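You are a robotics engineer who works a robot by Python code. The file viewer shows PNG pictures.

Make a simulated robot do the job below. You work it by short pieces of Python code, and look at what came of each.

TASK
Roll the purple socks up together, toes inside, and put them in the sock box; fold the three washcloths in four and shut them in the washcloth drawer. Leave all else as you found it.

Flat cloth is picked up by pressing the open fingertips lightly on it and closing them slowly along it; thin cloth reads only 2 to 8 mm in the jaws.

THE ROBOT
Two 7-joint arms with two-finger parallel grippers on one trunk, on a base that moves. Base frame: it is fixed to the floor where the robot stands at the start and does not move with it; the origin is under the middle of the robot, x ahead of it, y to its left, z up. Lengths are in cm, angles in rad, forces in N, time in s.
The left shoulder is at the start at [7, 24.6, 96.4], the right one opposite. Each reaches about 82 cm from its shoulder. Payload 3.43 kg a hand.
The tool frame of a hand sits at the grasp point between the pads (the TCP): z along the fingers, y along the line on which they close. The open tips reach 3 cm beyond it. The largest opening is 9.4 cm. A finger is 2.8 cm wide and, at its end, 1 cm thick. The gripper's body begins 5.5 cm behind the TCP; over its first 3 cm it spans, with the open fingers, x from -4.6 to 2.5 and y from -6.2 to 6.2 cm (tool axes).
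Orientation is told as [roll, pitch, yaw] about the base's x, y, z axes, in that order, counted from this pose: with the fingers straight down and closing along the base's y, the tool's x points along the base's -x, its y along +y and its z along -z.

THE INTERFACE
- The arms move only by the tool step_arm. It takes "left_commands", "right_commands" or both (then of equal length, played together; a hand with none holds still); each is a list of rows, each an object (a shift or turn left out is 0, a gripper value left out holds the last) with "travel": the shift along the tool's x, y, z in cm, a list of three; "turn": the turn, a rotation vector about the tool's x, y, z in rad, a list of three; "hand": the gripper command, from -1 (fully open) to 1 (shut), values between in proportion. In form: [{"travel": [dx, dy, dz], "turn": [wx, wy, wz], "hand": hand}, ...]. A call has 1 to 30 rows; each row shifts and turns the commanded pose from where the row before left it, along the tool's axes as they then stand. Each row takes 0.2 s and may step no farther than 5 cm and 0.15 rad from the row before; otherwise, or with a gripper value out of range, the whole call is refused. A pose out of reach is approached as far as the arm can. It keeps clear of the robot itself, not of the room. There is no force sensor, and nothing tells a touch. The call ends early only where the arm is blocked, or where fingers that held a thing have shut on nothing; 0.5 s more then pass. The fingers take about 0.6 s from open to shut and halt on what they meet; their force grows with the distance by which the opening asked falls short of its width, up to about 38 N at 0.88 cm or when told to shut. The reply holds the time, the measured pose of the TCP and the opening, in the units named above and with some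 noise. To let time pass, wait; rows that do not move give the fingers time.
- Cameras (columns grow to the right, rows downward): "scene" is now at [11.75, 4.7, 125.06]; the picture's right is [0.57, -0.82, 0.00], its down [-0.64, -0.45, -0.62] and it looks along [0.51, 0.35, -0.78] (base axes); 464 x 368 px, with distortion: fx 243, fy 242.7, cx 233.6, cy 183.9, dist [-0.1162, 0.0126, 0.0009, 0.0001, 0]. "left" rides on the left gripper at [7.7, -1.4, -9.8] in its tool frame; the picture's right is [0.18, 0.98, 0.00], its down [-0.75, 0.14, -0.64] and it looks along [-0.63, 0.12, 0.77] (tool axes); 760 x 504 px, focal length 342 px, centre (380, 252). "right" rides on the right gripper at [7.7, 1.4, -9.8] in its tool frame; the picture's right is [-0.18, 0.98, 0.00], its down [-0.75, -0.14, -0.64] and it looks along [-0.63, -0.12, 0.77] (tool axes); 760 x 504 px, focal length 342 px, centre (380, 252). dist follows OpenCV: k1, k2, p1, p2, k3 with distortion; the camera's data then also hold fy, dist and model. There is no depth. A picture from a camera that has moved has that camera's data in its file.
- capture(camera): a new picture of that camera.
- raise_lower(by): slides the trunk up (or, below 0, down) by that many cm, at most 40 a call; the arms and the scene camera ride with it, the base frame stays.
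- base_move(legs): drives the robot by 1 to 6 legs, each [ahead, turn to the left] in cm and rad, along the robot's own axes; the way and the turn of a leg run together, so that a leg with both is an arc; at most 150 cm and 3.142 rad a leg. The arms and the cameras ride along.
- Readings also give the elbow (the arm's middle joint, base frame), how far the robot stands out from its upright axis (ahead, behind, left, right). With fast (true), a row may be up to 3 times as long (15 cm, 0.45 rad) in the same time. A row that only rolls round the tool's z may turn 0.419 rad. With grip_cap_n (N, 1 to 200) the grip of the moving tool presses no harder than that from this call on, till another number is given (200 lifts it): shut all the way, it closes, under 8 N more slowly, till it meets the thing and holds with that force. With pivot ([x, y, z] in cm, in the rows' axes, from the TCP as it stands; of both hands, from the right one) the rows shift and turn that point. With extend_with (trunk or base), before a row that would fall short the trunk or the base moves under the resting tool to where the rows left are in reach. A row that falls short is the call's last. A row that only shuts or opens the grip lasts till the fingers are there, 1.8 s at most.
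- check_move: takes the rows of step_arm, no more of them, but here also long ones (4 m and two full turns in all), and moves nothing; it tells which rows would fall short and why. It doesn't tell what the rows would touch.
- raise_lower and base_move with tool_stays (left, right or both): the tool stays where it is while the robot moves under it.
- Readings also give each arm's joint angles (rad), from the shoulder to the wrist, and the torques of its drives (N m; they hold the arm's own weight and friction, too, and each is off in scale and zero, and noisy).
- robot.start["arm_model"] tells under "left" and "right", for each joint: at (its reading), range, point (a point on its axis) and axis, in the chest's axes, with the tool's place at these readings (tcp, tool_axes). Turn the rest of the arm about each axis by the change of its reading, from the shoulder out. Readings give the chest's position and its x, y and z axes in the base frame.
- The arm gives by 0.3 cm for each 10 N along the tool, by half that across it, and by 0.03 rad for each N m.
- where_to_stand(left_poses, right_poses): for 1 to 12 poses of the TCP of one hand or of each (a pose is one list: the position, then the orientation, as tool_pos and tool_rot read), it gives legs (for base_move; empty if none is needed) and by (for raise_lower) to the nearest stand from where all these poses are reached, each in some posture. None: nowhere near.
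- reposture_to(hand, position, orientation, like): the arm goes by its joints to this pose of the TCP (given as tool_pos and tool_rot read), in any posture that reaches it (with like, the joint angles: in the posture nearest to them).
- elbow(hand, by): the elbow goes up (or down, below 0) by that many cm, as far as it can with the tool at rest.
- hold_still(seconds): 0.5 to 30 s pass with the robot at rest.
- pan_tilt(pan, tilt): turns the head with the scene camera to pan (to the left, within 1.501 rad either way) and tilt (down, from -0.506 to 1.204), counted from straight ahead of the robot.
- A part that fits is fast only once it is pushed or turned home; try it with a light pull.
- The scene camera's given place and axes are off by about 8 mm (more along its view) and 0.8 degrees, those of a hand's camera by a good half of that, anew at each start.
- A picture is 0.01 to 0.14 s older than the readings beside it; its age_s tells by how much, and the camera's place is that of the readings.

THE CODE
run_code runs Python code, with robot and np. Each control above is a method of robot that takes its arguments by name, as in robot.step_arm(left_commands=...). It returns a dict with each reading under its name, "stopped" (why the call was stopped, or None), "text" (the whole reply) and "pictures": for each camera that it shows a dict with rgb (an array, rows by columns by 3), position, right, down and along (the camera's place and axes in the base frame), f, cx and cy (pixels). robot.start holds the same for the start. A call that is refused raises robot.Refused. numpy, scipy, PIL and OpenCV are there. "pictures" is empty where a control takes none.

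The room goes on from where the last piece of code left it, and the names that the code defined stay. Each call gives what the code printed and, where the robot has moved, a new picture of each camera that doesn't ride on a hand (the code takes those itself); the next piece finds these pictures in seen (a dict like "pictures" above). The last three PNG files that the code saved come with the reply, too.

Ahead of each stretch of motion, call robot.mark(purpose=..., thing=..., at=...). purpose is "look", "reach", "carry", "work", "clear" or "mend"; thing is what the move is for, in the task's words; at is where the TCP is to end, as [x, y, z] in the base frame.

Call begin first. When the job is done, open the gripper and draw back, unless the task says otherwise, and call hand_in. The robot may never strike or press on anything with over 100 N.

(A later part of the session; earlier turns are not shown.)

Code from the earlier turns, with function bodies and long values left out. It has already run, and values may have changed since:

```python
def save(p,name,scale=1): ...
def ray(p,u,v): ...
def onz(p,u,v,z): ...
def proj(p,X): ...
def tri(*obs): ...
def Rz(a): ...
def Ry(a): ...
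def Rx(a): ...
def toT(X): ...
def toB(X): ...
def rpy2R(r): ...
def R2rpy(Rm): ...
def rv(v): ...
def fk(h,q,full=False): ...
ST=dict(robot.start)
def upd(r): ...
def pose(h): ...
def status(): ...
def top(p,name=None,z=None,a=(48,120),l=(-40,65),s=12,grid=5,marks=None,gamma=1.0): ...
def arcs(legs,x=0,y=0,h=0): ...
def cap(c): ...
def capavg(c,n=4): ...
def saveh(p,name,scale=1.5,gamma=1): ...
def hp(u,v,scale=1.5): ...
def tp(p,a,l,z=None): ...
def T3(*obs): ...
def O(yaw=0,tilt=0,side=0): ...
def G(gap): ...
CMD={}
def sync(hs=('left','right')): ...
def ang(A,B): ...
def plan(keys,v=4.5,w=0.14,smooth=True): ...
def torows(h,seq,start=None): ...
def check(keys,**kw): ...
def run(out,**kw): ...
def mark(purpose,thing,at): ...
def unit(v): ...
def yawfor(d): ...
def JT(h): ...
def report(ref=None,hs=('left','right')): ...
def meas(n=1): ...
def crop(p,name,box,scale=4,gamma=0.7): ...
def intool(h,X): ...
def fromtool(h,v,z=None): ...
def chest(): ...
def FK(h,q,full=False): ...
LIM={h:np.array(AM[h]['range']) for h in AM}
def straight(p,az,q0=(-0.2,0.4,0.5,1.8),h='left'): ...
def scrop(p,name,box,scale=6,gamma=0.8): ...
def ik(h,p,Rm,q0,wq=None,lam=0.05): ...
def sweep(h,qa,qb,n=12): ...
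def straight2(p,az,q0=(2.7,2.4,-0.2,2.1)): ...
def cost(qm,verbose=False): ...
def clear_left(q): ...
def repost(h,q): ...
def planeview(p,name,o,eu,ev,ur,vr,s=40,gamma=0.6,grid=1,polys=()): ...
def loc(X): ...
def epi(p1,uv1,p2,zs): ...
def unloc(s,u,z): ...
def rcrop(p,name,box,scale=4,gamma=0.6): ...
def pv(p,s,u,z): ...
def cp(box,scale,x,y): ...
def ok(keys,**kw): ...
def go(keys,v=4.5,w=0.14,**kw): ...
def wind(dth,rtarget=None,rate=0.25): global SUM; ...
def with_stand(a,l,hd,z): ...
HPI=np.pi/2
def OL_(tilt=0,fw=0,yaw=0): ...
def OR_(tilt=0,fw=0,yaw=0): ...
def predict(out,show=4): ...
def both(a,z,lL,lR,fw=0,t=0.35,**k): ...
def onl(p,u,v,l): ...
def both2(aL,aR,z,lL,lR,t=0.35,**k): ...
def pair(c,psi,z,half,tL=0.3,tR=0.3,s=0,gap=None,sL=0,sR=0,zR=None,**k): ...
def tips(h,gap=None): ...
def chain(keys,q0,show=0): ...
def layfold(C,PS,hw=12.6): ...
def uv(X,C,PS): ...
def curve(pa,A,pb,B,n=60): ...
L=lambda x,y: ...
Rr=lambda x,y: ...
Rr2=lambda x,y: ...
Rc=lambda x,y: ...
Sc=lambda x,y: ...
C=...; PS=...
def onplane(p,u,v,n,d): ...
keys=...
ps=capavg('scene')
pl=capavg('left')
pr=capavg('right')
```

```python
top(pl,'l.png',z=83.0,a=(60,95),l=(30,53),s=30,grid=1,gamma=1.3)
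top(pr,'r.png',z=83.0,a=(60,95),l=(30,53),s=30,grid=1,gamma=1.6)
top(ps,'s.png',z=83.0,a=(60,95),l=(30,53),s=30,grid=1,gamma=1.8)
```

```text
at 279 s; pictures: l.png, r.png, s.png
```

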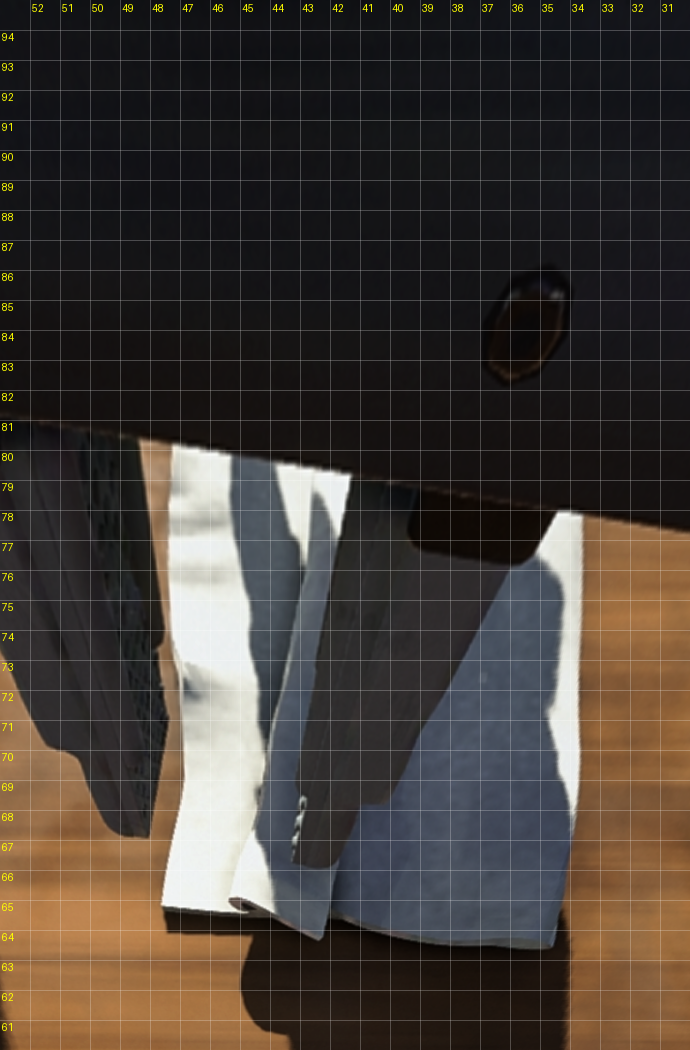

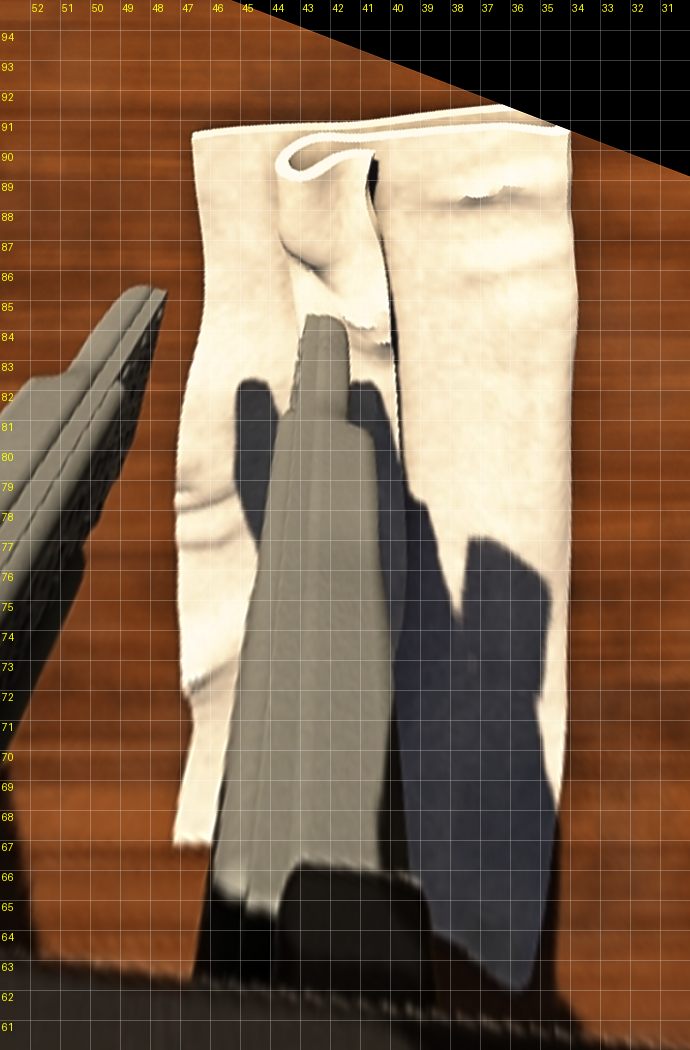

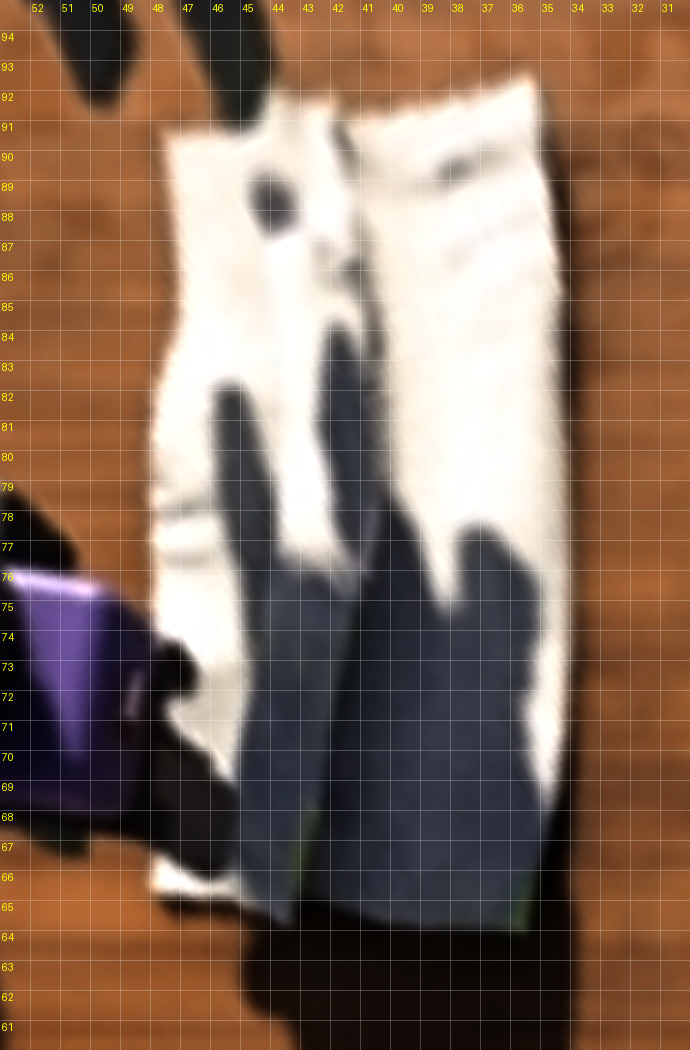

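```python
FW=0.07
def two(lL,lR,zL,zR,gap,fw=FW,aL=70,aR=85,**k): return dict({'left':([aL,lL,zL],OL_(0.1,fw,HPI),gap),'right':([aR,lR,zR],OR_(0.25,fw,HPI),gap)},**k)
mark('mend','white washcloth',[70,38.5,85.65])
go([two(38.8,37.9,88.5,88.6,1.3,n=3),two(38.5,37.55,86.3,86.4,1.3,n=2),two(38.5,37.55,85.65,85.75,1.3,n=2)])
pl=capavg('left');pr=capavg('right'); saveh(pl,'l.png',gamma=1.0);saveh(pr,'r.png',gamma=1.3)
```

```text
left at [69.95 38.55 85.87] err [-0.05  0.05  0.22] rot err 0.008 gap 1.31 q [2.169, 0.185, 0.74, 2.121, -1.225, -0.862, 1.436]
right at [85.09 37.57 85.86] err [0.09 0.02 0.11] rot err 0.004 gap 1.29 q [1.564, 0.321, 1.274, 1.353, 1.478, 1.471, 0.958]
at 281 s; pictures: scene, l.png, r.png
```

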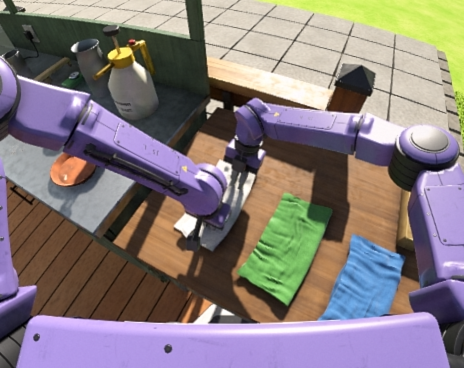

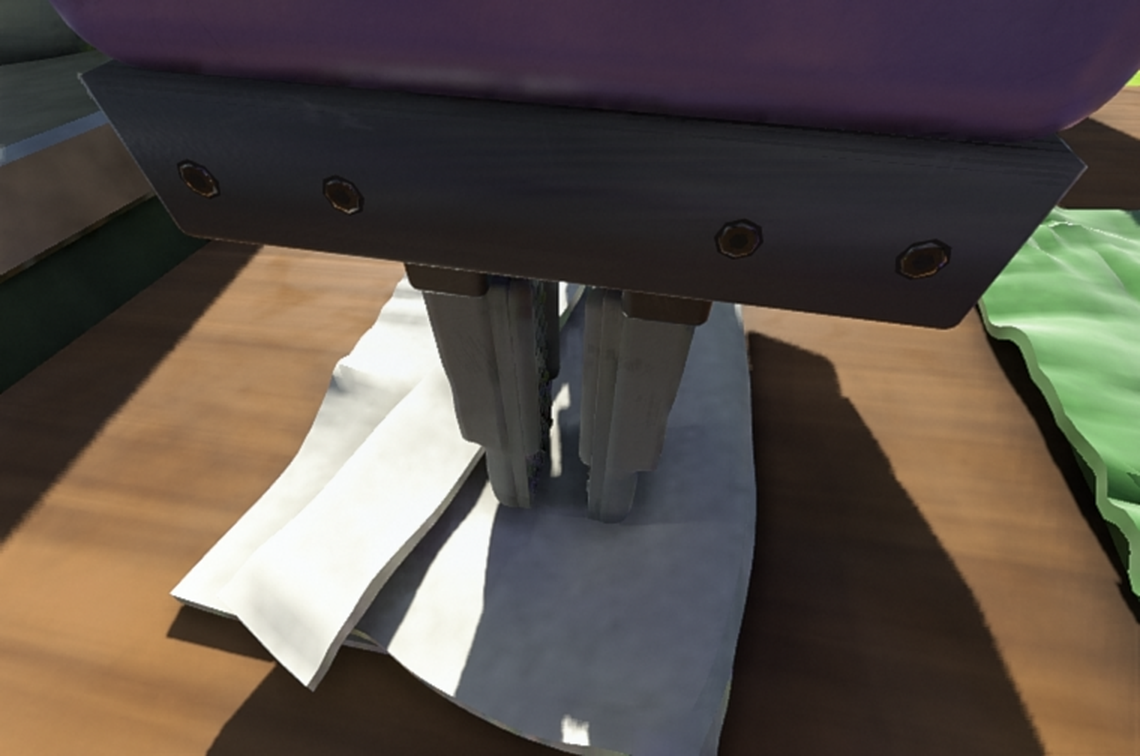

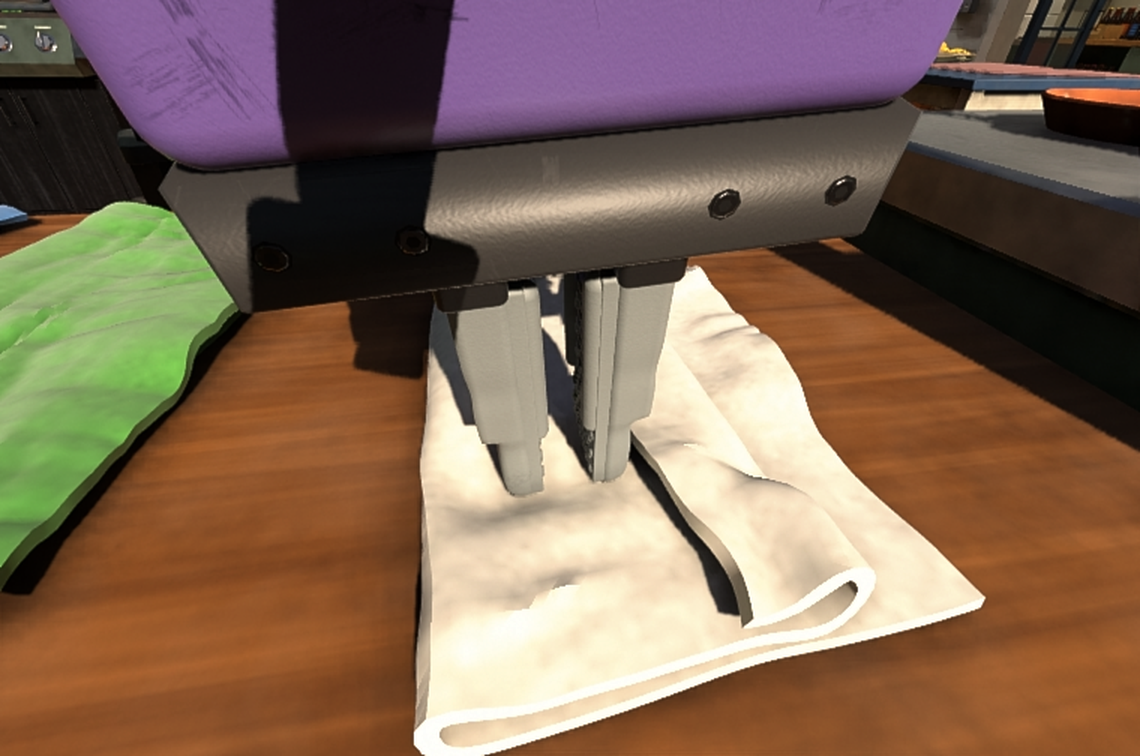

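```python
go([two(42.45,41.5,85.85,85.92,9.2,n=10)])
ps=capavg('scene');pl=capavg('left');pr=capavg('right'); saveh(pl,'l.png',gamma=1.1);saveh(pr,'r.png',gamma=1.3); top(ps,'s.png',a=(50,115),l=(-20,65),s=12,gamma=1.3)
```

```text
left at [69.92 42.46 86.02] err [-0.08  0.01  0.17] rot err 0.010 gap 9.2 q [2.182, 0.302, 0.682, 2.135, -1.243, -0.864, 1.333]
right at [85.02 41.47 86.1 ] err [ 0.02 -0.03  0.18] rot err 0.007 gap 9.2 q [1.55, 0.173, 1.283, 1.169, 1.494, 1.51, 0.92]
at 284 s; pictures: scene, l.png, r.png, s.png
```

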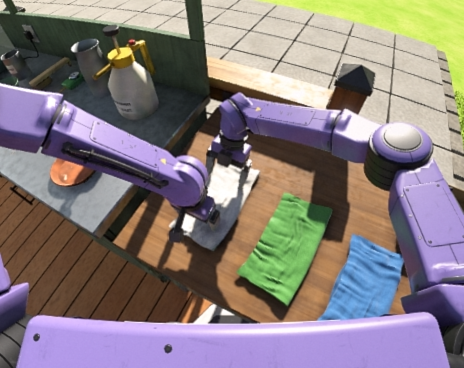

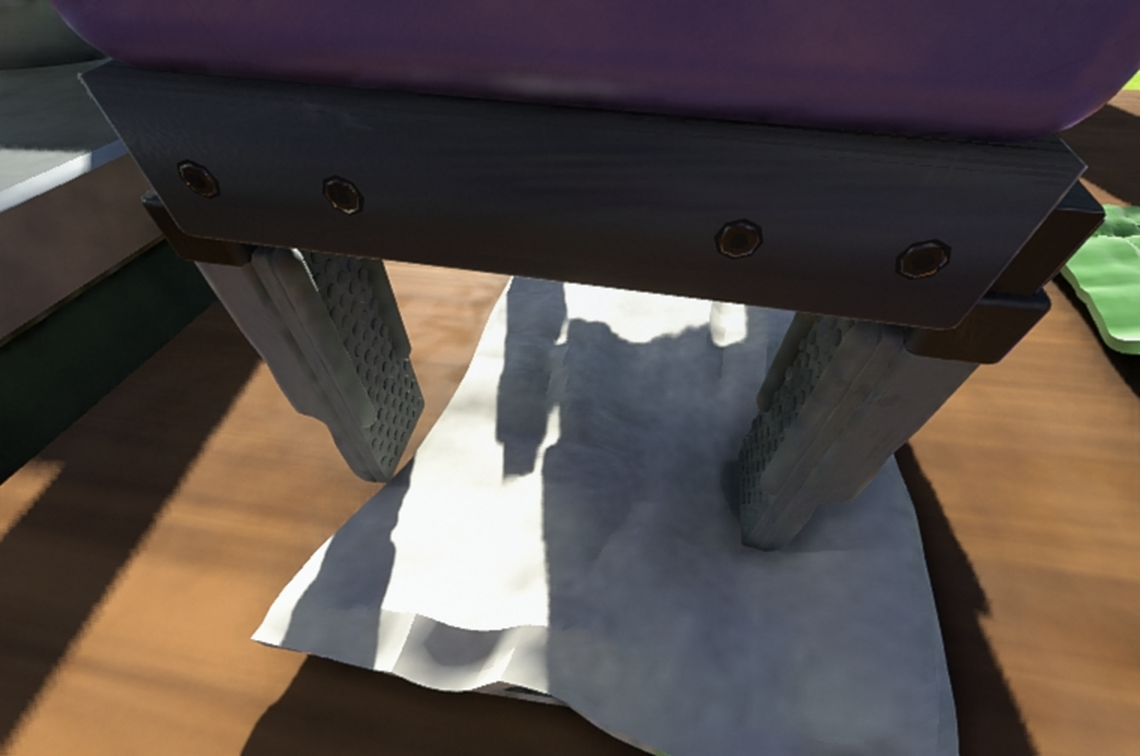

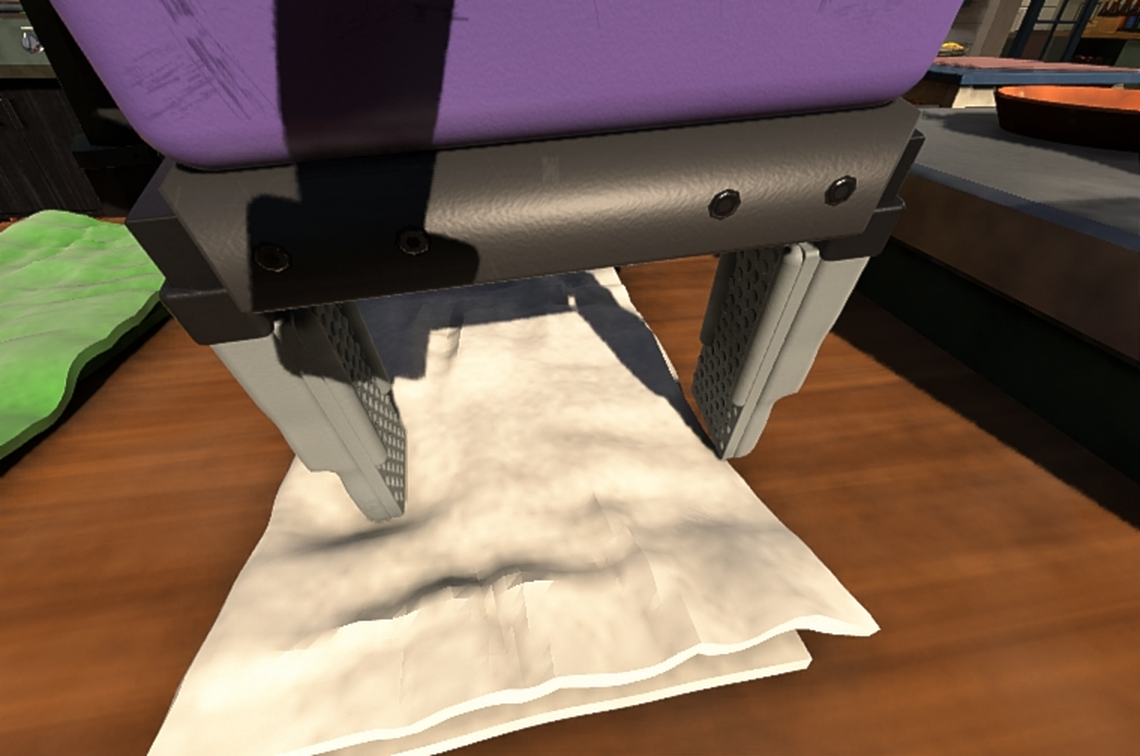

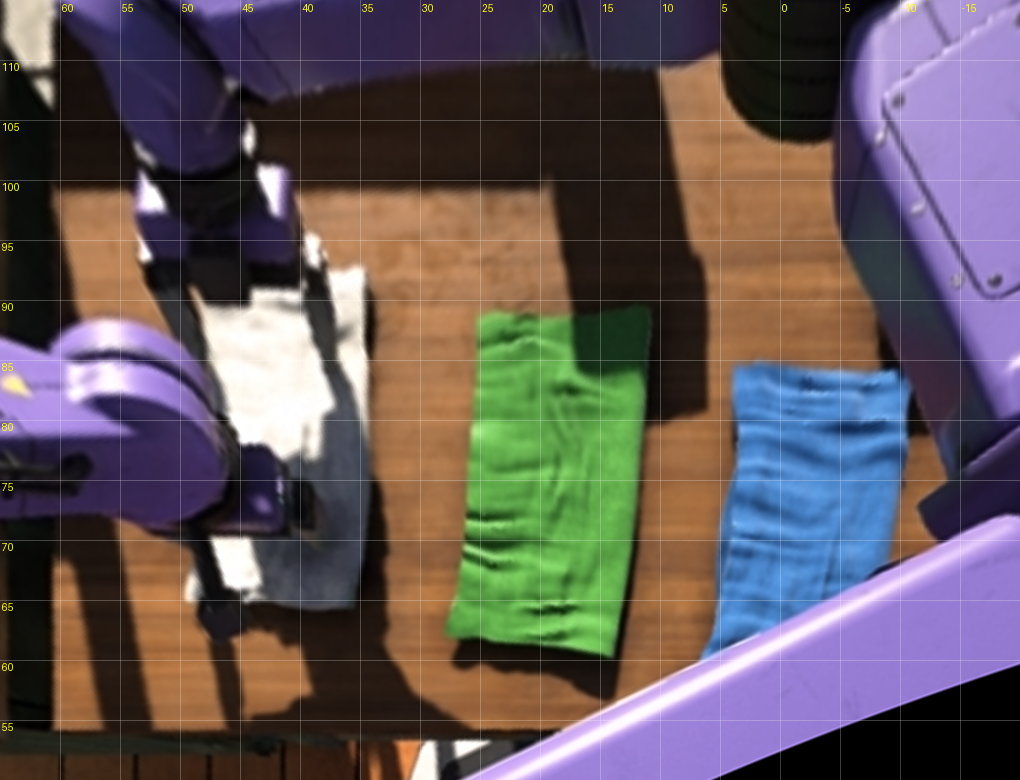

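```python
mark('work','white washcloth',[64,38.5,85.85])
go([two(38.45,37.5,85.8,85.87,9.2,aL=64,aR=79,n=5)])
mark('clear','white washcloth',[64,38.5,93])
go([two(38.45,37.5,93,93,9.2,aL=64.5,aR=79,n=3)])
ps=capavg('scene');pl=capavg('left');pr=capavg('right'); saveh(pl,'l.png',gamma=1.1);saveh(pr,'r.png',gamma=1.3); top(ps,'s.png',a=(50,115),l=(-20,65),s=12,gamma=1.3); status()
```

```text
left at [63.99 38.61 86.  ] err [-0.01  0.16  0.2 ] rot err 0.007 gap 9.18 q [2.253, 0.215, 0.702, 2.337, -1.388, -0.81, 1.635]
right at [79.08 37.6  86.1 ] err [0.08 0.1  0.23] rot err 0.006 gap 9.15 q [1.576, 0.339, 1.278, 1.56, 1.429, 1.415, 1.176]
left at [64.47 38.57 93.12] err [-0.03  0.12  0.12] rot err 0.006 gap 9.18 q [2.416, 0.349, 0.815, 2.375, -1.059, -0.962, 1.449]
right at [79.04 37.59 92.98] err [ 0.04  0.09 -0.02] rot err 0.007 gap 9.18 q [1.693, 0.37, 1.335, 1.614, 1.482, 1.527, 1.159]
left [64.47 38.57 93.12] [ 0.07 -0.1  -0.01] gap 9.18 q [2.416, 0.349, 0.815, 2.375, -1.059, -0.962, 1.449] elb [ 48.64  58.18 134.3 ]
right [79.04 37.59 92.98] [-0.08 -0.25 -3.12] gap 9.18 q [1.693, 0.37, 1.335, 1.614, 1.482, 1.527, 1.159] elb [ 84.02   3.17 117.5 ]
t 286.8 base [38.25 17.09] 0.455 chest [ 38.51  17.09 114.77] out [56.0, 27.0, 40.0, 39.0] stopped None
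at 287 s; pictures: scene, l.png, r.png, s.png
```

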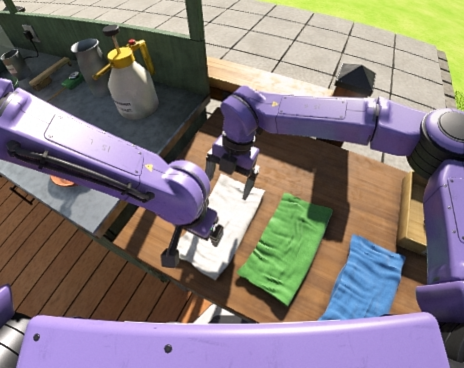

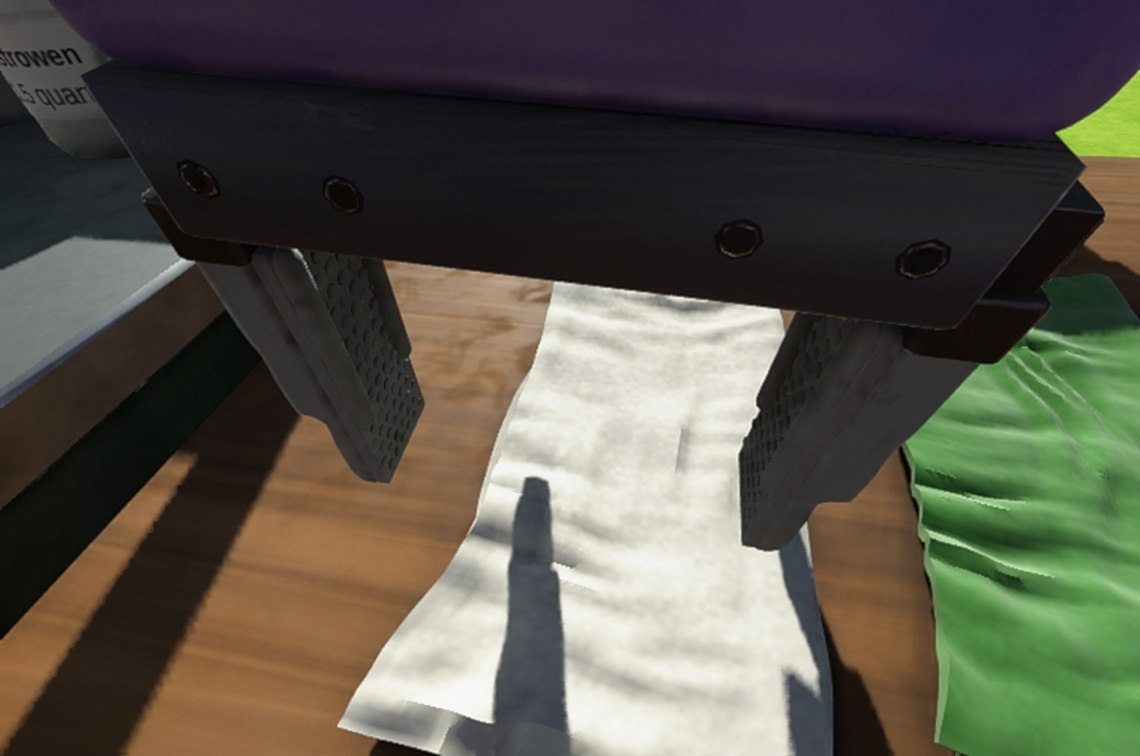

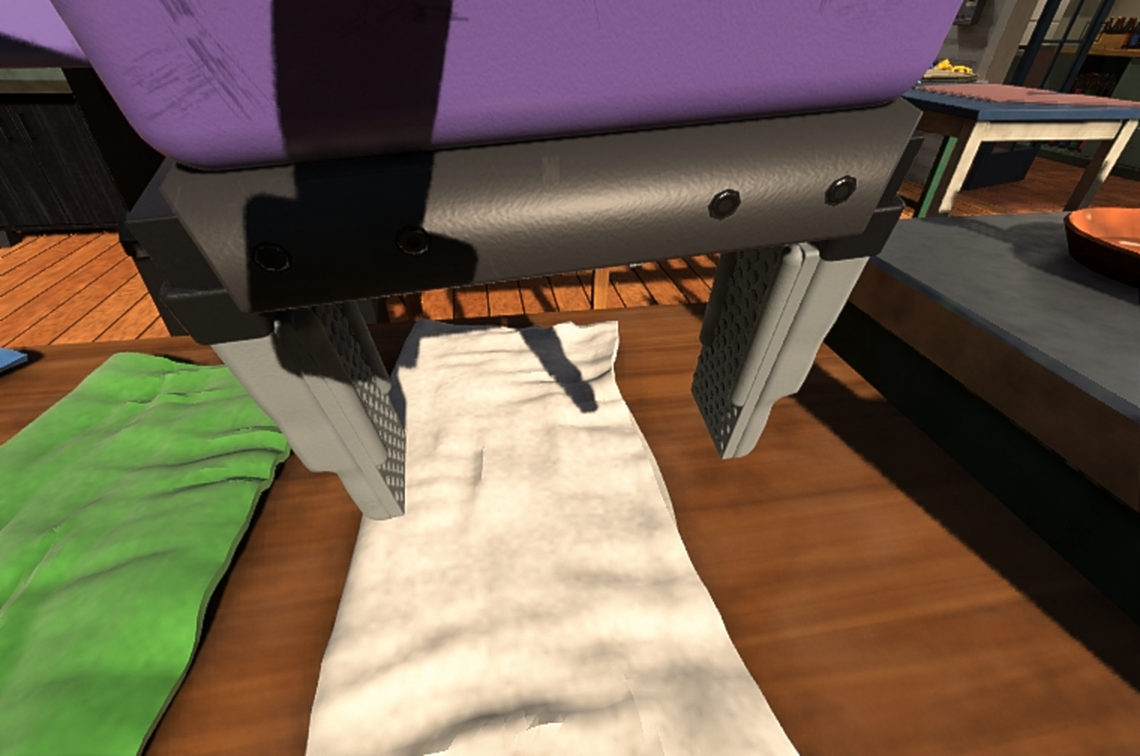

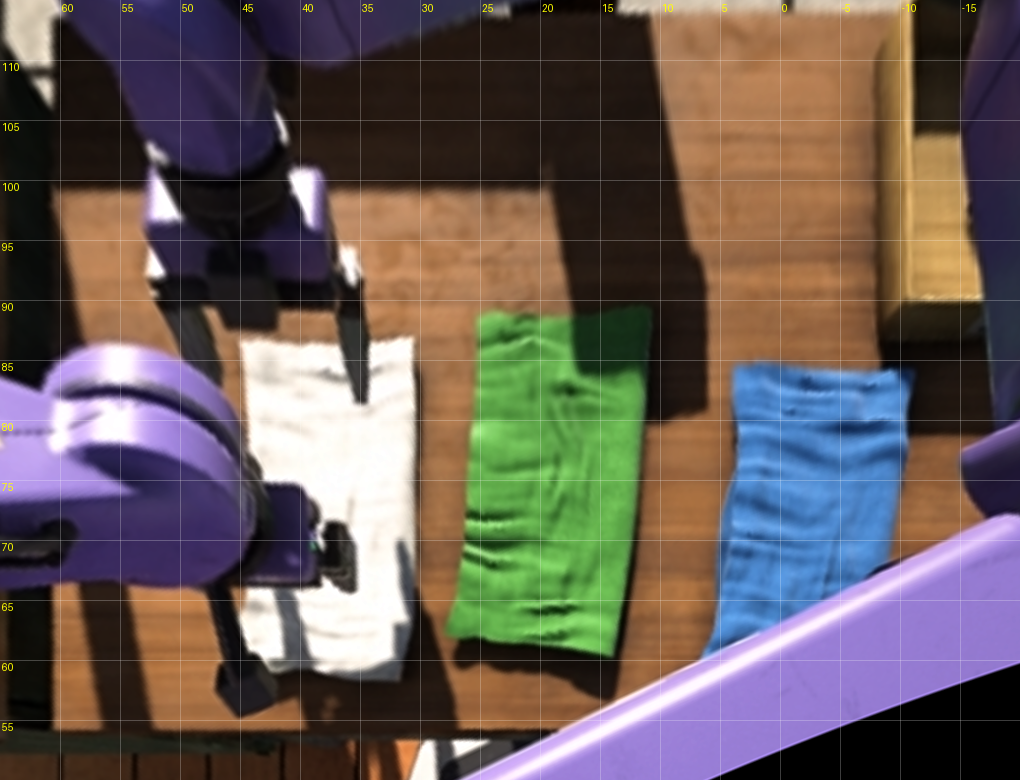

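```python
def mid(c,psi,z,half=5.3,tL=0.35,tR=0.35,fw=0,gap=None,**k):
    u=np.array([np.cos(psi),np.sin(psi)]); v=np.array([-u[1],u[0]]); c=np.array(c,float); hl,hr=(half,half) if np.isscalar(half) else half
    L=c+hl*v; Rr=c-hr*v
    return dict({'left':([L[0],L[1],z],OL_(tL,fw,psi),gap),'right':([Rr[0],Rr[1],z],OR_(tR,fw,psi),gap)},**k)
def one(h,p,Rm,q):
    q,e=ik(h,np.array(p,float),Rm,q,lam=0.1); pts=FK(h,q,True)[2]; return q,round(e,2),pts[3].round(0),pts[5].round(0)
for st in ((16,14.3,0.08,118.3),(17,14.3,0.08,118.3)):
  with with_stand(*st):
    print(st)
    for nm,c,psi in (('white',(71.7,37),0),('green',(74.3,19),-0.09),('blue',(69.3,-1.8),-0.13)):
        k=mid(c,psi,85.6)
        print(nm,one('left',*k['left'][:2],[1.7,0.2,0.9,1.2,-0.5,-1,-0.6])[:2],one('right',*k['right'][:2],[1.6,0.3,1.1,1.2,1.6,1.3,1.9])[:2])
    q=[1.3,0.6,1.0,1.9,-1.2,-0.9,0]
    for a_,fw in ((49.4,0.6),(40,0.5),(30,0.4),(22,0.3)):
        r_=one('left',[a_,12.5,73],OL_(0.4,fw),q); q=r_[0]; print('handle',a_,r_)
    qq={'left':[1.5,0.6,1.0,1.9,-1.2,-0.9,0],'right':[1.5,0.6,1.1,1.9,1.6,1.3,2.0]}
    for l_ in (28,12.6,-3):
      for a_,z,fw in ((50,86,0),(38,74,0.4)):
        k=mid((a_,l_),0,z,fw=fw); print(l_,a_,[one(h,*k[h][:2],qq[h]) for h in('left','right')])
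```

```text
(16, 14.3, 0.08, 118.3)
white (array([ 1.7 ,  0.68,  0.89,  1.28, -0.57, -1.1 , -1.09]), 0.0) (array([ 1.44, -0.16,  1.22,  0.76,  1.64,  1.13,  2.16]), 0.0)
green (array([ 1.62,  0.24,  0.96,  1.05, -0.53, -1.1 , -0.94]), 0.0) (array([1.53, 0.41, 1.19, 1.3 , 1.59, 1.03, 2.23]), 0.0)
blue (array([ 1.56, -0.25,  0.96,  0.8 , -0.52, -1.08, -0.7 ]), 0.0) (array([1.63, 1.04, 1.07, 1.71, 1.56, 1.02, 2.02]), 0.0)
handle 49.4 (array([ 0.93,  0.43,  1.15,  1.92, -2.85, -1.15,  0.67]), 0.0, array([ 41.,  51., 101.]), array([40., 20., 87.]))
handle 40 (array([ 0.81,  0.45,  1.1 ,  2.07, -2.85, -1.32,  0.76]), 0.0, array([39., 51., 99.]), array([32., 20., 88.]))
handle 30 (array([ 0.74,  0.38,  0.94,  2.15, -2.85, -1.52,  0.98]), 0.0, array([38., 49., 97.]), array([23., 20., 89.]))
handle 22 (array([ 0.63,  0.32,  0.85,  2.16, -2.85, -1.63,  1.1 ]), 0.0, array([35., 48., 94.]), array([17., 20., 90.]))
28 50 [(array([ 1.67,  1.12,  0.98,  2.25, -1.4 , -1.  , -0.32]), 0.0, array([ 34.,  66., 118.]), array([ 50.,  40., 104.])), (array([1.34, 0.41, 1.34, 2.  , 0.84, 1.21, 2.99]), 0.0, array([ 52., -16., 111.]), array([ 50.,  16., 104.]))]
28 38 [(array([-0.31,  1.23,  2.26,  2.36, -2.85, -0.79, -0.15]), 0.01, array([ 17.,  66., 107.]), array([31., 40., 90.])), (array([ 0.58,  0.36,  1.33,  2.01, -0.48,  1.58,  2.99]), 0.0, array([ 40., -16.,  94.]), array([31., 16., 90.]))]
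12.6 50 [(array([ 1.62,  0.55,  1.07,  2.13, -1.53, -0.93,  0.19]), 0.0, array([ 46.,  54., 118.]), array([ 50.,  24., 104.])), (array([1.45, 0.97, 1.18, 2.31, 0.92, 1.07, 2.77]), 0.0, array([ 45., -31., 115.]), array([ 50.,   1., 104.]))]
12.6 38 [(array([ 0.93,  0.59,  0.99,  2.22, -2.76, -1.32,  0.8 ]), 0.0, array([ 39.,  55., 102.]), array([31., 24., 90.])), (array([ 0.38,  0.96,  1.44,  2.33, -0.54,  1.25,  2.99]), 0.0, array([ 33., -31., 101.]), array([31.,  1., 90.]))]
-3 50 [(array([ 1.59,  0.02,  1.15,  1.76, -1.43, -0.94,  0.38]), 0.0, array([ 50.,  39., 118.]), array([ 50.,   9., 104.])), (array([1.51, 1.57, 1.1 , 2.37, 1.13, 1.09, 2.1 ]), 0.0, array([ 30., -38., 117.]), array([ 50., -15., 104.]))]
-3 38 [(array([ 0.97, -0.02,  1.03,  1.84, -2.44, -1.45,  1.  ]), 0.0, array([ 44.,  38., 101.]), array([31.,  9., 90.])), (array([1.91, 2.29, 0.03, 2.38, 0.18, 0.62, 2.06]), 0.0, array([ 10., -33., 109.]), array([ 31., -15.,  90.]))]
(17, 14.3, 0.08, 118.3)
white (array([ 1.72,  0.71,  0.88,  1.34, -0.59, -1.08, -1.08]), 0.0) (array([ 1.45, -0.13,  1.22,  0.84,  1.62,  1.11,  2.22]), 0.0)
green (array([ 1.64,  0.26,  0.95,  1.12, -0.55, -1.06, -0.92]), 0.0) (array([1.54, 0.43, 1.18, 1.36, 1.57, 1.02, 2.28]), 0.0)
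blue (array([ 1.59, -0.23,  0.96,  0.89, -0.54, -1.03, -0.67]), 0.0) (array([1.64, 1.07, 1.06, 1.76, 1.53, 1.01, 2.05]), 0.0)
handle 49.4 (array([ 0.97,  0.41,  1.09,  1.93, -2.85, -1.17,  0.74]), 0.0, array([ 43.,  50., 101.]), array([40., 20., 87.]))
handle 40 (array([ 0.84,  0.42,  1.04,  2.08, -2.85, -1.35,  0.83]), 0.0, array([41., 51., 99.]), array([32., 20., 88.]))
handle 30 (array([ 0.74,  0.36,  0.91,  2.15, -2.85, -1.55,  1.02]), 0.0, array([39., 49., 96.]), array([23., 20., 89.]))
handle 22 (array([ 0.62,  0.3 ,  0.82,  2.16, -2.85, -1.66,  1.14]), 0.0, array([36., 47., 94.]), array([17., 20., 90.]))
28 50 [(array([ 1.67,  1.15,  0.97,  2.29, -1.43, -1.  , -0.3 ]), 0.0, array([ 34.,  66., 118.]), array([ 50.,  40., 104.])), (array([1.3 , 0.42, 1.37, 2.03, 0.79, 1.25, 2.99]), 0.0, array([ 53., -17., 110.]), array([ 50.,  16., 104.]))]
28 38 [(array([-0.52,  1.19,  2.44,  2.37, -2.85, -0.78, -0.23]), 0.01, array([ 16.,  65., 106.]), array([31., 40., 90.])), (array([ 0.56,  0.35,  1.32,  2.02, -0.51,  1.6 ,  2.99]), 0.0, array([ 41., -16.,  94.]), array([31., 16., 90.]))]
12.6 50 [(array([ 1.62,  0.56,  1.07,  2.16, -1.56, -0.94,  0.23]), 0.0, array([ 47.,  55., 118.]), array([ 50.,  24., 104.])), (array([1.44, 0.98, 1.18, 2.34, 0.88, 1.08, 2.79]), 0.0, array([ 46., -31., 115.]), array([ 50.,   1., 104.]))]
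12.6 38 [(array([ 0.92,  0.58,  0.98,  2.24, -2.78, -1.34,  0.83]), 0.0, array([ 40.,  55., 102.]), array([31., 24., 90.])), (array([ 0.34,  0.96,  1.44,  2.34, -0.58,  1.26,  2.99]), 0.0, array([ 34., -31., 100.]), array([31.,  1., 90.]))]
-3 50 [(array([ 1.58,  0.02,  1.15,  1.79, -1.46, -0.95,  0.42]), 0.0, array([ 51.,  39., 117.]), array([ 50.,   9., 104.])), (array([1.49, 1.6 , 1.1 , 2.4 , 1.1 , 1.09, 2.11]), 0.0, array([ 30., -38., 117.]), array([ 50., -15., 104.]))]
-3 38 [(array([ 0.95, -0.03,  1.02,  1.85, -2.45, -1.48,  1.02]), 0.0, array([ 45.,  38., 100.]), array([31.,  9., 90.])), (array([1.87, 2.32, 0.04, 2.39, 0.17, 0.61, 2.04]), 0.0, array([ 10., -32., 110.]), array([ 31., -15.,  90.]))]
at 287 s; pictures: none, as the robot has not moved
```

```python
def chain2(keys,q0,p0):
    old={h:CMD[h] for h in CMD}
    for h in p0: CMD[h]=(np.array(p0[h][0],float),p0[h][1])
    out=plan(keys); CMD.update(old); s_=''
    for h,s in out.items():
        q=np.array(q0[h]); worst=0; mg=9
        for (p,Rm,g) in s:
            q,e=ik(h,p,Rm,q,lam=0.3); worst=max(worst,e); m=np.minimum(q-LIM[h][:,0],LIM[h][:,1]-q); 
            if m.min()<mg: mg=m.min(); j=m.argmin()+1
        s_+=' %s e%.1f margin %.2f(j%d) q%s elb%s'%(h[0],worst,mg,j,q.round(1),FK(h,q,True)[2][3].round(0))
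    return s_
for st in ((15,14.3,0.08,118.3),(15,14.3,0.08,110),(15,14.3,0.08,104)):
  with with_stand(*st):
    print(st)
    for nm,c,psi,l_ in (('white',(71.7,37),0,28),('green',(74.3,19),-0.09,12.6),('blue',(69.3,-1.8),-0.13,-3)):
        k=mid(c,psi,85.6)
        q0={'left':one('left',*k['left'][:2],[1.7,0.2,0.9,1.2,-0.5,-1,-0.6])[0],'right':one('right',*k['right'][:2],[1.6,0.3,1.1,1.2,1.6,1.3,1.9])[0]}
        print(nm,chain2([mid(c,psi,99),mid((50,l_),0,99),mid((50,l_),0,85),mid((46,l_),0,78),mid((39.5,l_),0,74,fw=0.1)],q0,k))
```

```text
(15, 14.3, 0.08, 118.3)
white  l e0.0 margin 0.17(j4) q[ 1.4  1.1  0.7  2.3 -2.4 -0.7  0.1] elb[ 33.  65. 113.] r e0.0 margin 0.01(j7) q[0.7 0.4 1.4 2.  0.1 1.4 3. ] elb[ 43. -17.  97.]
green  l e0.0 margin 0.30(j4) q[ 1.4  0.3  0.7  2.1 -2.4 -0.8  0.9] elb[ 47.  49. 113.] r e0.0 margin 0.01(j7) q[0.8 0.9 1.3 2.3 0.1 1.1 3. ] elb[ 39. -30. 104.]
blue  l e0.0 margin 0.01(j2) q[ 1.6 -0.3  0.8  1.8 -2.1 -0.7  1.1] elb[ 47.  30. 116.] r e0.0 margin 0.05(j4) q[1.3 1.5 0.7 2.3 0.4 0.6 2.7] elb[ 30. -38. 115.]
(15, 14.3, 0.08, 110)
white  l e0.1 margin 0.01(j4) q[ 1.8  1.2  0.5  2.5 -2.1 -0.8  0. ] elb[ 30.  67. 110.] r e0.0 margin 0.01(j7) q[0.9 0.4 1.4 2.2 0.2 1.6 3. ] elb[ 46. -16.  92.]
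green  l e0.0 margin 0.15(j4) q[ 1.7  0.3  0.8  2.4 -2.2 -0.8  0.9] elb[ 47.  49. 113.] r e0.4 margin 0.01(j7) q[1.1 1.  1.2 2.5 0.3 1.2 3. ] elb[ 41. -31. 100.]
blue  l e0.0 margin 0.01(j2) q[ 1.9 -0.4  0.9  2.  -1.9 -0.6  1.1] elb[ 46.  29. 118.] r e1.9 margin 0.01(j4) q[1.6 1.8 0.6 2.5 0.7 0.9 2.2] elb[ 22. -39. 107.]
(15, 14.3, 0.08, 104)
white  l e3.6 margin 0.01(j4) q[ 2.1  1.2  0.5  2.5 -1.7 -0.8 -0.2] elb[ 30.  66. 108.] r e0.0 margin 0.01(j7) q[1.  0.4 1.5 2.3 0.3 1.7 3. ] elb[ 48. -16.  89.]
green  l e0.0 margin 0.03(j4) q[ 2.   0.3  0.8  2.5 -2.  -0.7  0.9] elb[ 46.  49. 114.] r e4.0 margin 0.01(j4) q[1.3 0.9 1.2 2.5 0.6 1.2 3. ] elb[ 44. -29.  98.]
blue  l e0.0 margin 0.01(j2) q[ 2.2 -0.4  1.   2.1 -1.7 -0.4  1. ] elb[ 42.  28. 119.] r e5.7 margin 0.01(j4) q[1.6 1.8 0.9 2.5 1.  1.1 1.9] elb[ 21. -39. 102.]
at 287 s; pictures: none, as the robot has not moved
```

```python
with with_stand(15,14.3,0.08,118.3):
    q0={'left':ST['left_joint angles']}; p0={'left':FK('left',ST['left_joint angles'])}; print(p0['left'][0], FK('right',ST['right_joint angles'])[0])
    for t in (0,0.2):
      for fws in ((0.6,0.3,0.1),(0.6,0.4,0.3)):
        ks=[{'left':([42,16,82],OL_(t,0.5),None)},{'left':([49.4,12.5,73],OL_(t,fws[0]),None)}]
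        print(t,fws,chain2(ks,q0,p0)); 
        ks+=[{'left':([37,12.5,73],OL_(t,fws[1]),None)}]; print('   ',chain2(ks,q0,p0))
        ks+=[{'left':([24,12.5,73],OL_(t,fws[2]),None)}]; print('   ',chain2(ks,q0,p0))
```

```text
[47.03 24.82 96.69] [60.17 18.65 96.52]
0 (0.6, 0.3, 0.1)  l e0.0 margin 0.01(j2) q[ 1.6 -0.4  0.6  1.8 -2.  -1.2  1.4] elb[ 47.  29. 117.]
     l e0.0 margin 0.01(j2) q[ 1.6 -0.4  0.7  2.  -1.9 -1.2  1.4] elb[ 47.  29. 116.]
     l e0.0 margin 0.01(j2) q[ 1.3 -0.4  0.7  2.  -1.9 -1.4  1.5] elb[ 46.  29. 110.]
0 (0.6, 0.4, 0.3)  l e0.0 margin 0.01(j2) q[ 1.6 -0.4  0.6  1.8 -2.  -1.2  1.4] elb[ 47.  29. 117.]
     l e0.0 margin 0.01(j2) q[ 1.5 -0.4  0.7  2.  -1.9 -1.4  1.5] elb[ 47.  29. 114.]
     l e0.0 margin 0.01(j2) q[ 1.2 -0.4  0.7  2.  -1.9 -1.7  1.7] elb[ 44.  28. 106.]
0.2 (0.6, 0.3, 0.1)  l e0.0 margin 0.01(j2) q[ 1.7 -0.4  0.5  1.9 -2.4 -1.1  1.6] elb[ 47.  29. 118.]
     l e0.0 margin 0.01(j2) q[ 1.6 -0.4  0.6  2.  -2.3 -1.   1.6] elb[ 47.  29. 118.]
     l e0.0 margin 0.01(j2) q[ 1.4 -0.4  0.6  2.1 -2.2 -1.2  1.6] elb[ 46.  29. 111.]
0.2 (0.6, 0.4, 0.3)  l e0.0 margin 0.01(j2) q[ 1.7 -0.4  0.5  1.9 -2.4 -1.1  1.6] elb[ 47.  29. 118.]
     l e0.0 margin 0.01(j2) q[ 1.6 -0.4  0.6  2.  -2.3 -1.2  1.6] elb[ 47.  29. 116.]
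     l e0.0 margin 0.01(j2) q[ 1.2 -0.4  0.6  2.1 -2.2 -1.6  1.7] elb[ 45.  29. 108.]
at 287 s; pictures: none, as the robot has not moved
```

```python
mark('reach','washcloth drawer',[47,24.8,96.7])
r=upd(robot.raise_lower(by=3.6))
r=upd(robot.base_move(legs=[[-6,-0.375],[-17.6,0]])); print(r['stopped']); sync(); status()
ps=capavg('scene');pl=capavg('left');pr=capavg('right'); saveh(pl,'l.png',gamma=0.8); top(ps,'s.png',a=(45,115),l=(-40,65),s=11,gamma=1.1); scrop(ps,'t.png',(140,200,360,330),scale=5,gamma=0.7)
```

```text
None
left [47.16 24.6  96.81] [ 0.07 -0.1  -0.39] gap 9.18 q [2.417, 0.353, 0.819, 2.377, -1.054, -0.967, 1.449] elb [ 39.72  48.74 137.8 ]
right [60.36 18.35 96.68] [-0.07 -0.25  2.78] gap 9.18 q [1.696, 0.368, 1.335, 1.611, 1.485, 1.532, 1.155] elb [ 52.59 -15.39 121.1 ]
t 291.1 base [15.21 14.41] 0.081 chest [ 15.09  14.15 118.26] out [56.0, 27.0, 40.0, 39.0] stopped None
at 291 s; pictures: scene, l.png, s.png, t.png
```

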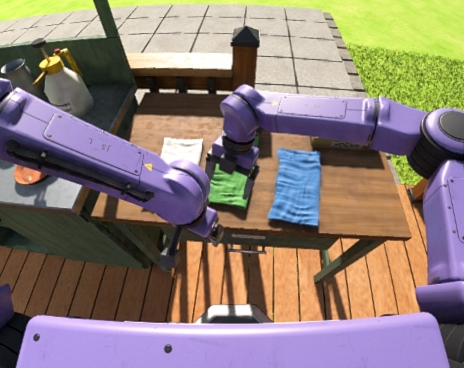

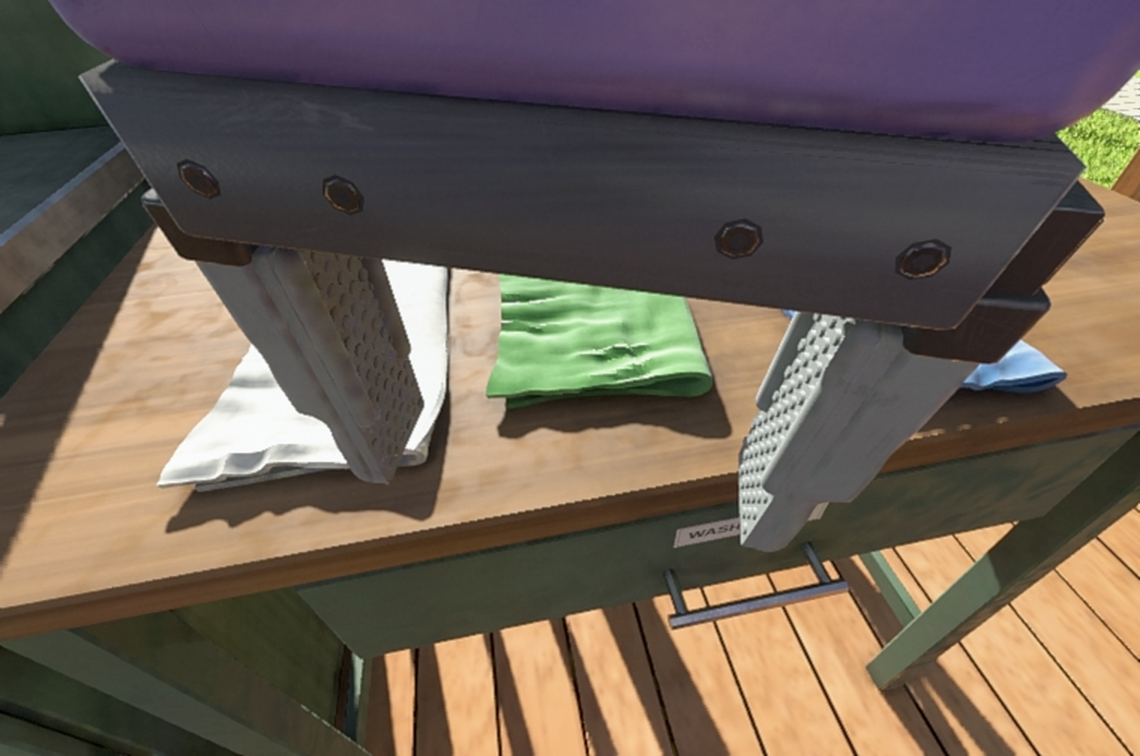

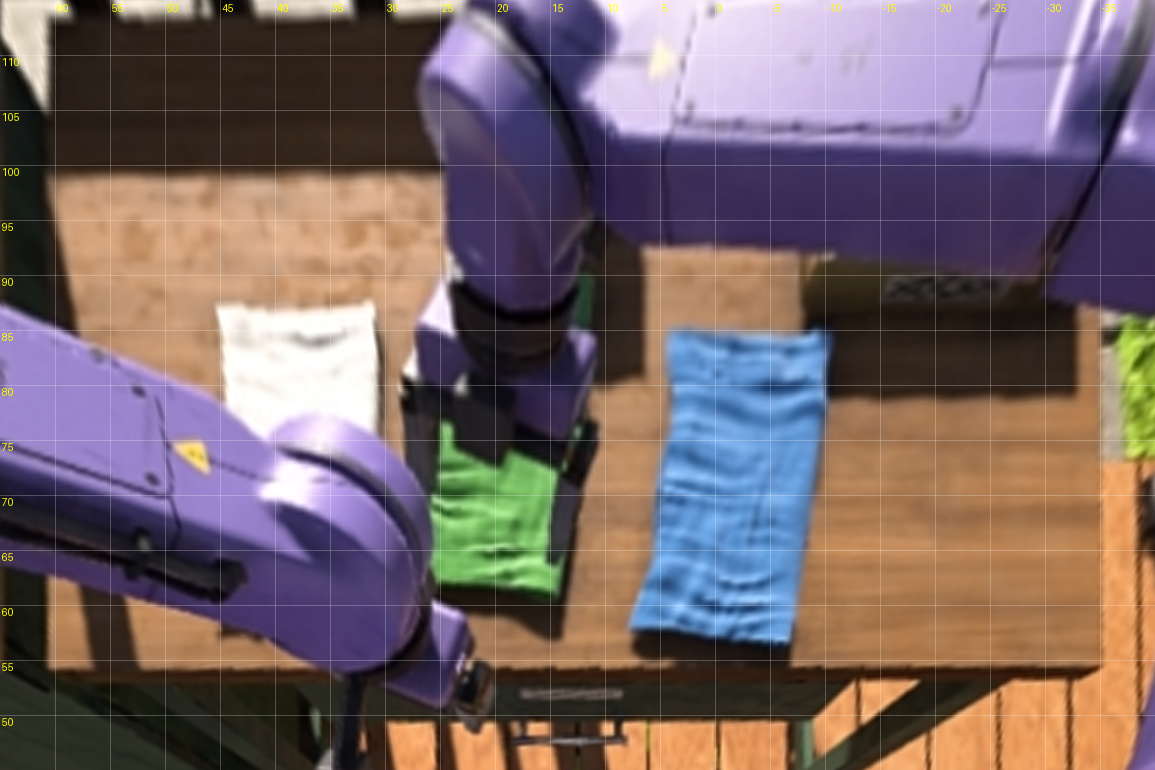

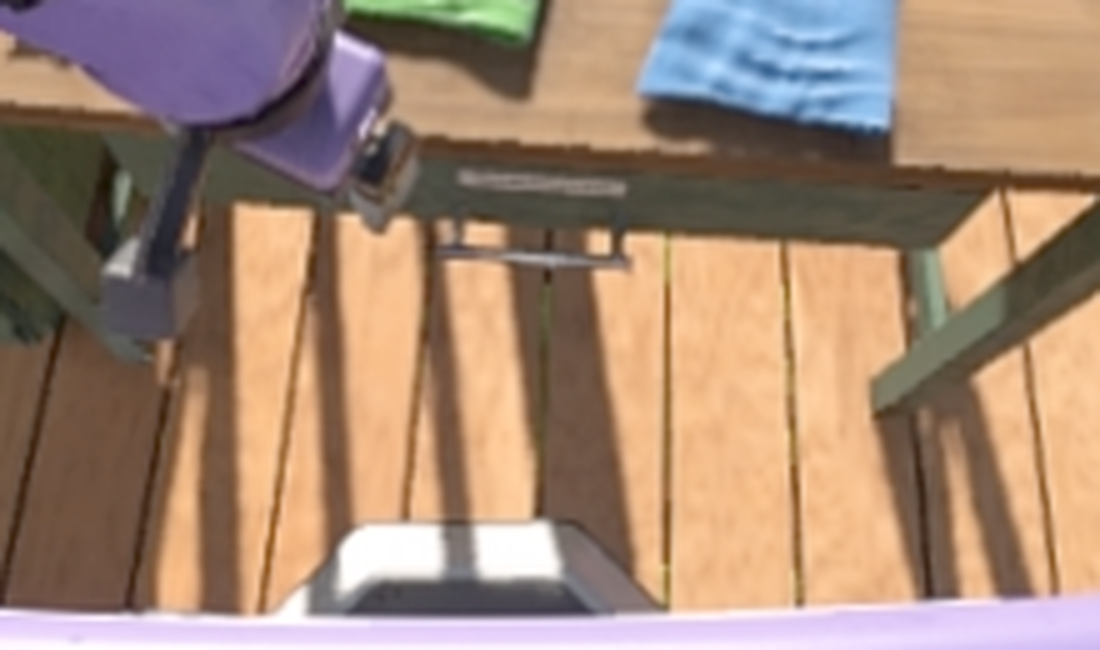

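```python
pl_a=pl; ps_a=ps
keys=[{'left':([43,19,89],OL_(0.1,0.3,0.55),3.0),'right':([62,2,96],OR_(0.3,0,0.55),4.5)},{'left':([43,13,80],OL_(0.1,0.6,0),3.0),'right':([65,-13,93],OR_(0.35,0,-0.1),4.5)}]
print(ok(keys+[{'left':([49.4,12.5,73],None,None)},{'left':([37,12.5,73],OL_(0.1,0.4),None)},{'left':([24,12.5,73],OL_(0.1,0.2),None)}]))
mark('reach','washcloth drawer',[43,13,80])
go(keys)
ps=capavg('scene',8);pl=capavg('left');pr=capavg('right'); saveh(pl,'l.png',gamma=0.7); saveh(pr,'r.png',gamma=0.9); top(ps,'s.png',a=(45,115),l=(-40,65),s=11,gamma=1.1); status()
```

```text
True
left at [43.17 13.04 79.9 ] err [ 0.17  0.04 -0.1 ] rot err 0.003 gap 2.99 q [1.796, -0.361, 0.73, 2.138, -2.021, -1.396, 1.588]
right at [ 65.06 -13.04  92.91] err [ 0.06 -0.04 -0.09] rot err 0.005 gap 4.49 q [1.667, 1.316, 1.251, 1.866, 1.447, 1.326, 1.831]
left [43.17 13.04 79.9 ] [ 0.6  -0.08 -1.63] gap 2.99 q [1.796, -0.361, 0.73, 2.138, -2.021, -1.396, 1.588] elb [ 47.46  29.17 122.  ]
right [ 65.06 -13.04  92.91] [ 0.   -0.35  1.47] gap 4.49 q [1.667, 1.316, 1.251, 1.866, 1.447, 1.326, 1.831] elb [ 36.26 -36.3  118.3 ]
t 293.8 base [15.21 14.41] 0.081 chest [ 15.3   14.16 118.21] out [52.0, 27.0, 32.0, 59.0] stopped None
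at 294 s; pictures: scene, l.png, r.png, s.png
```

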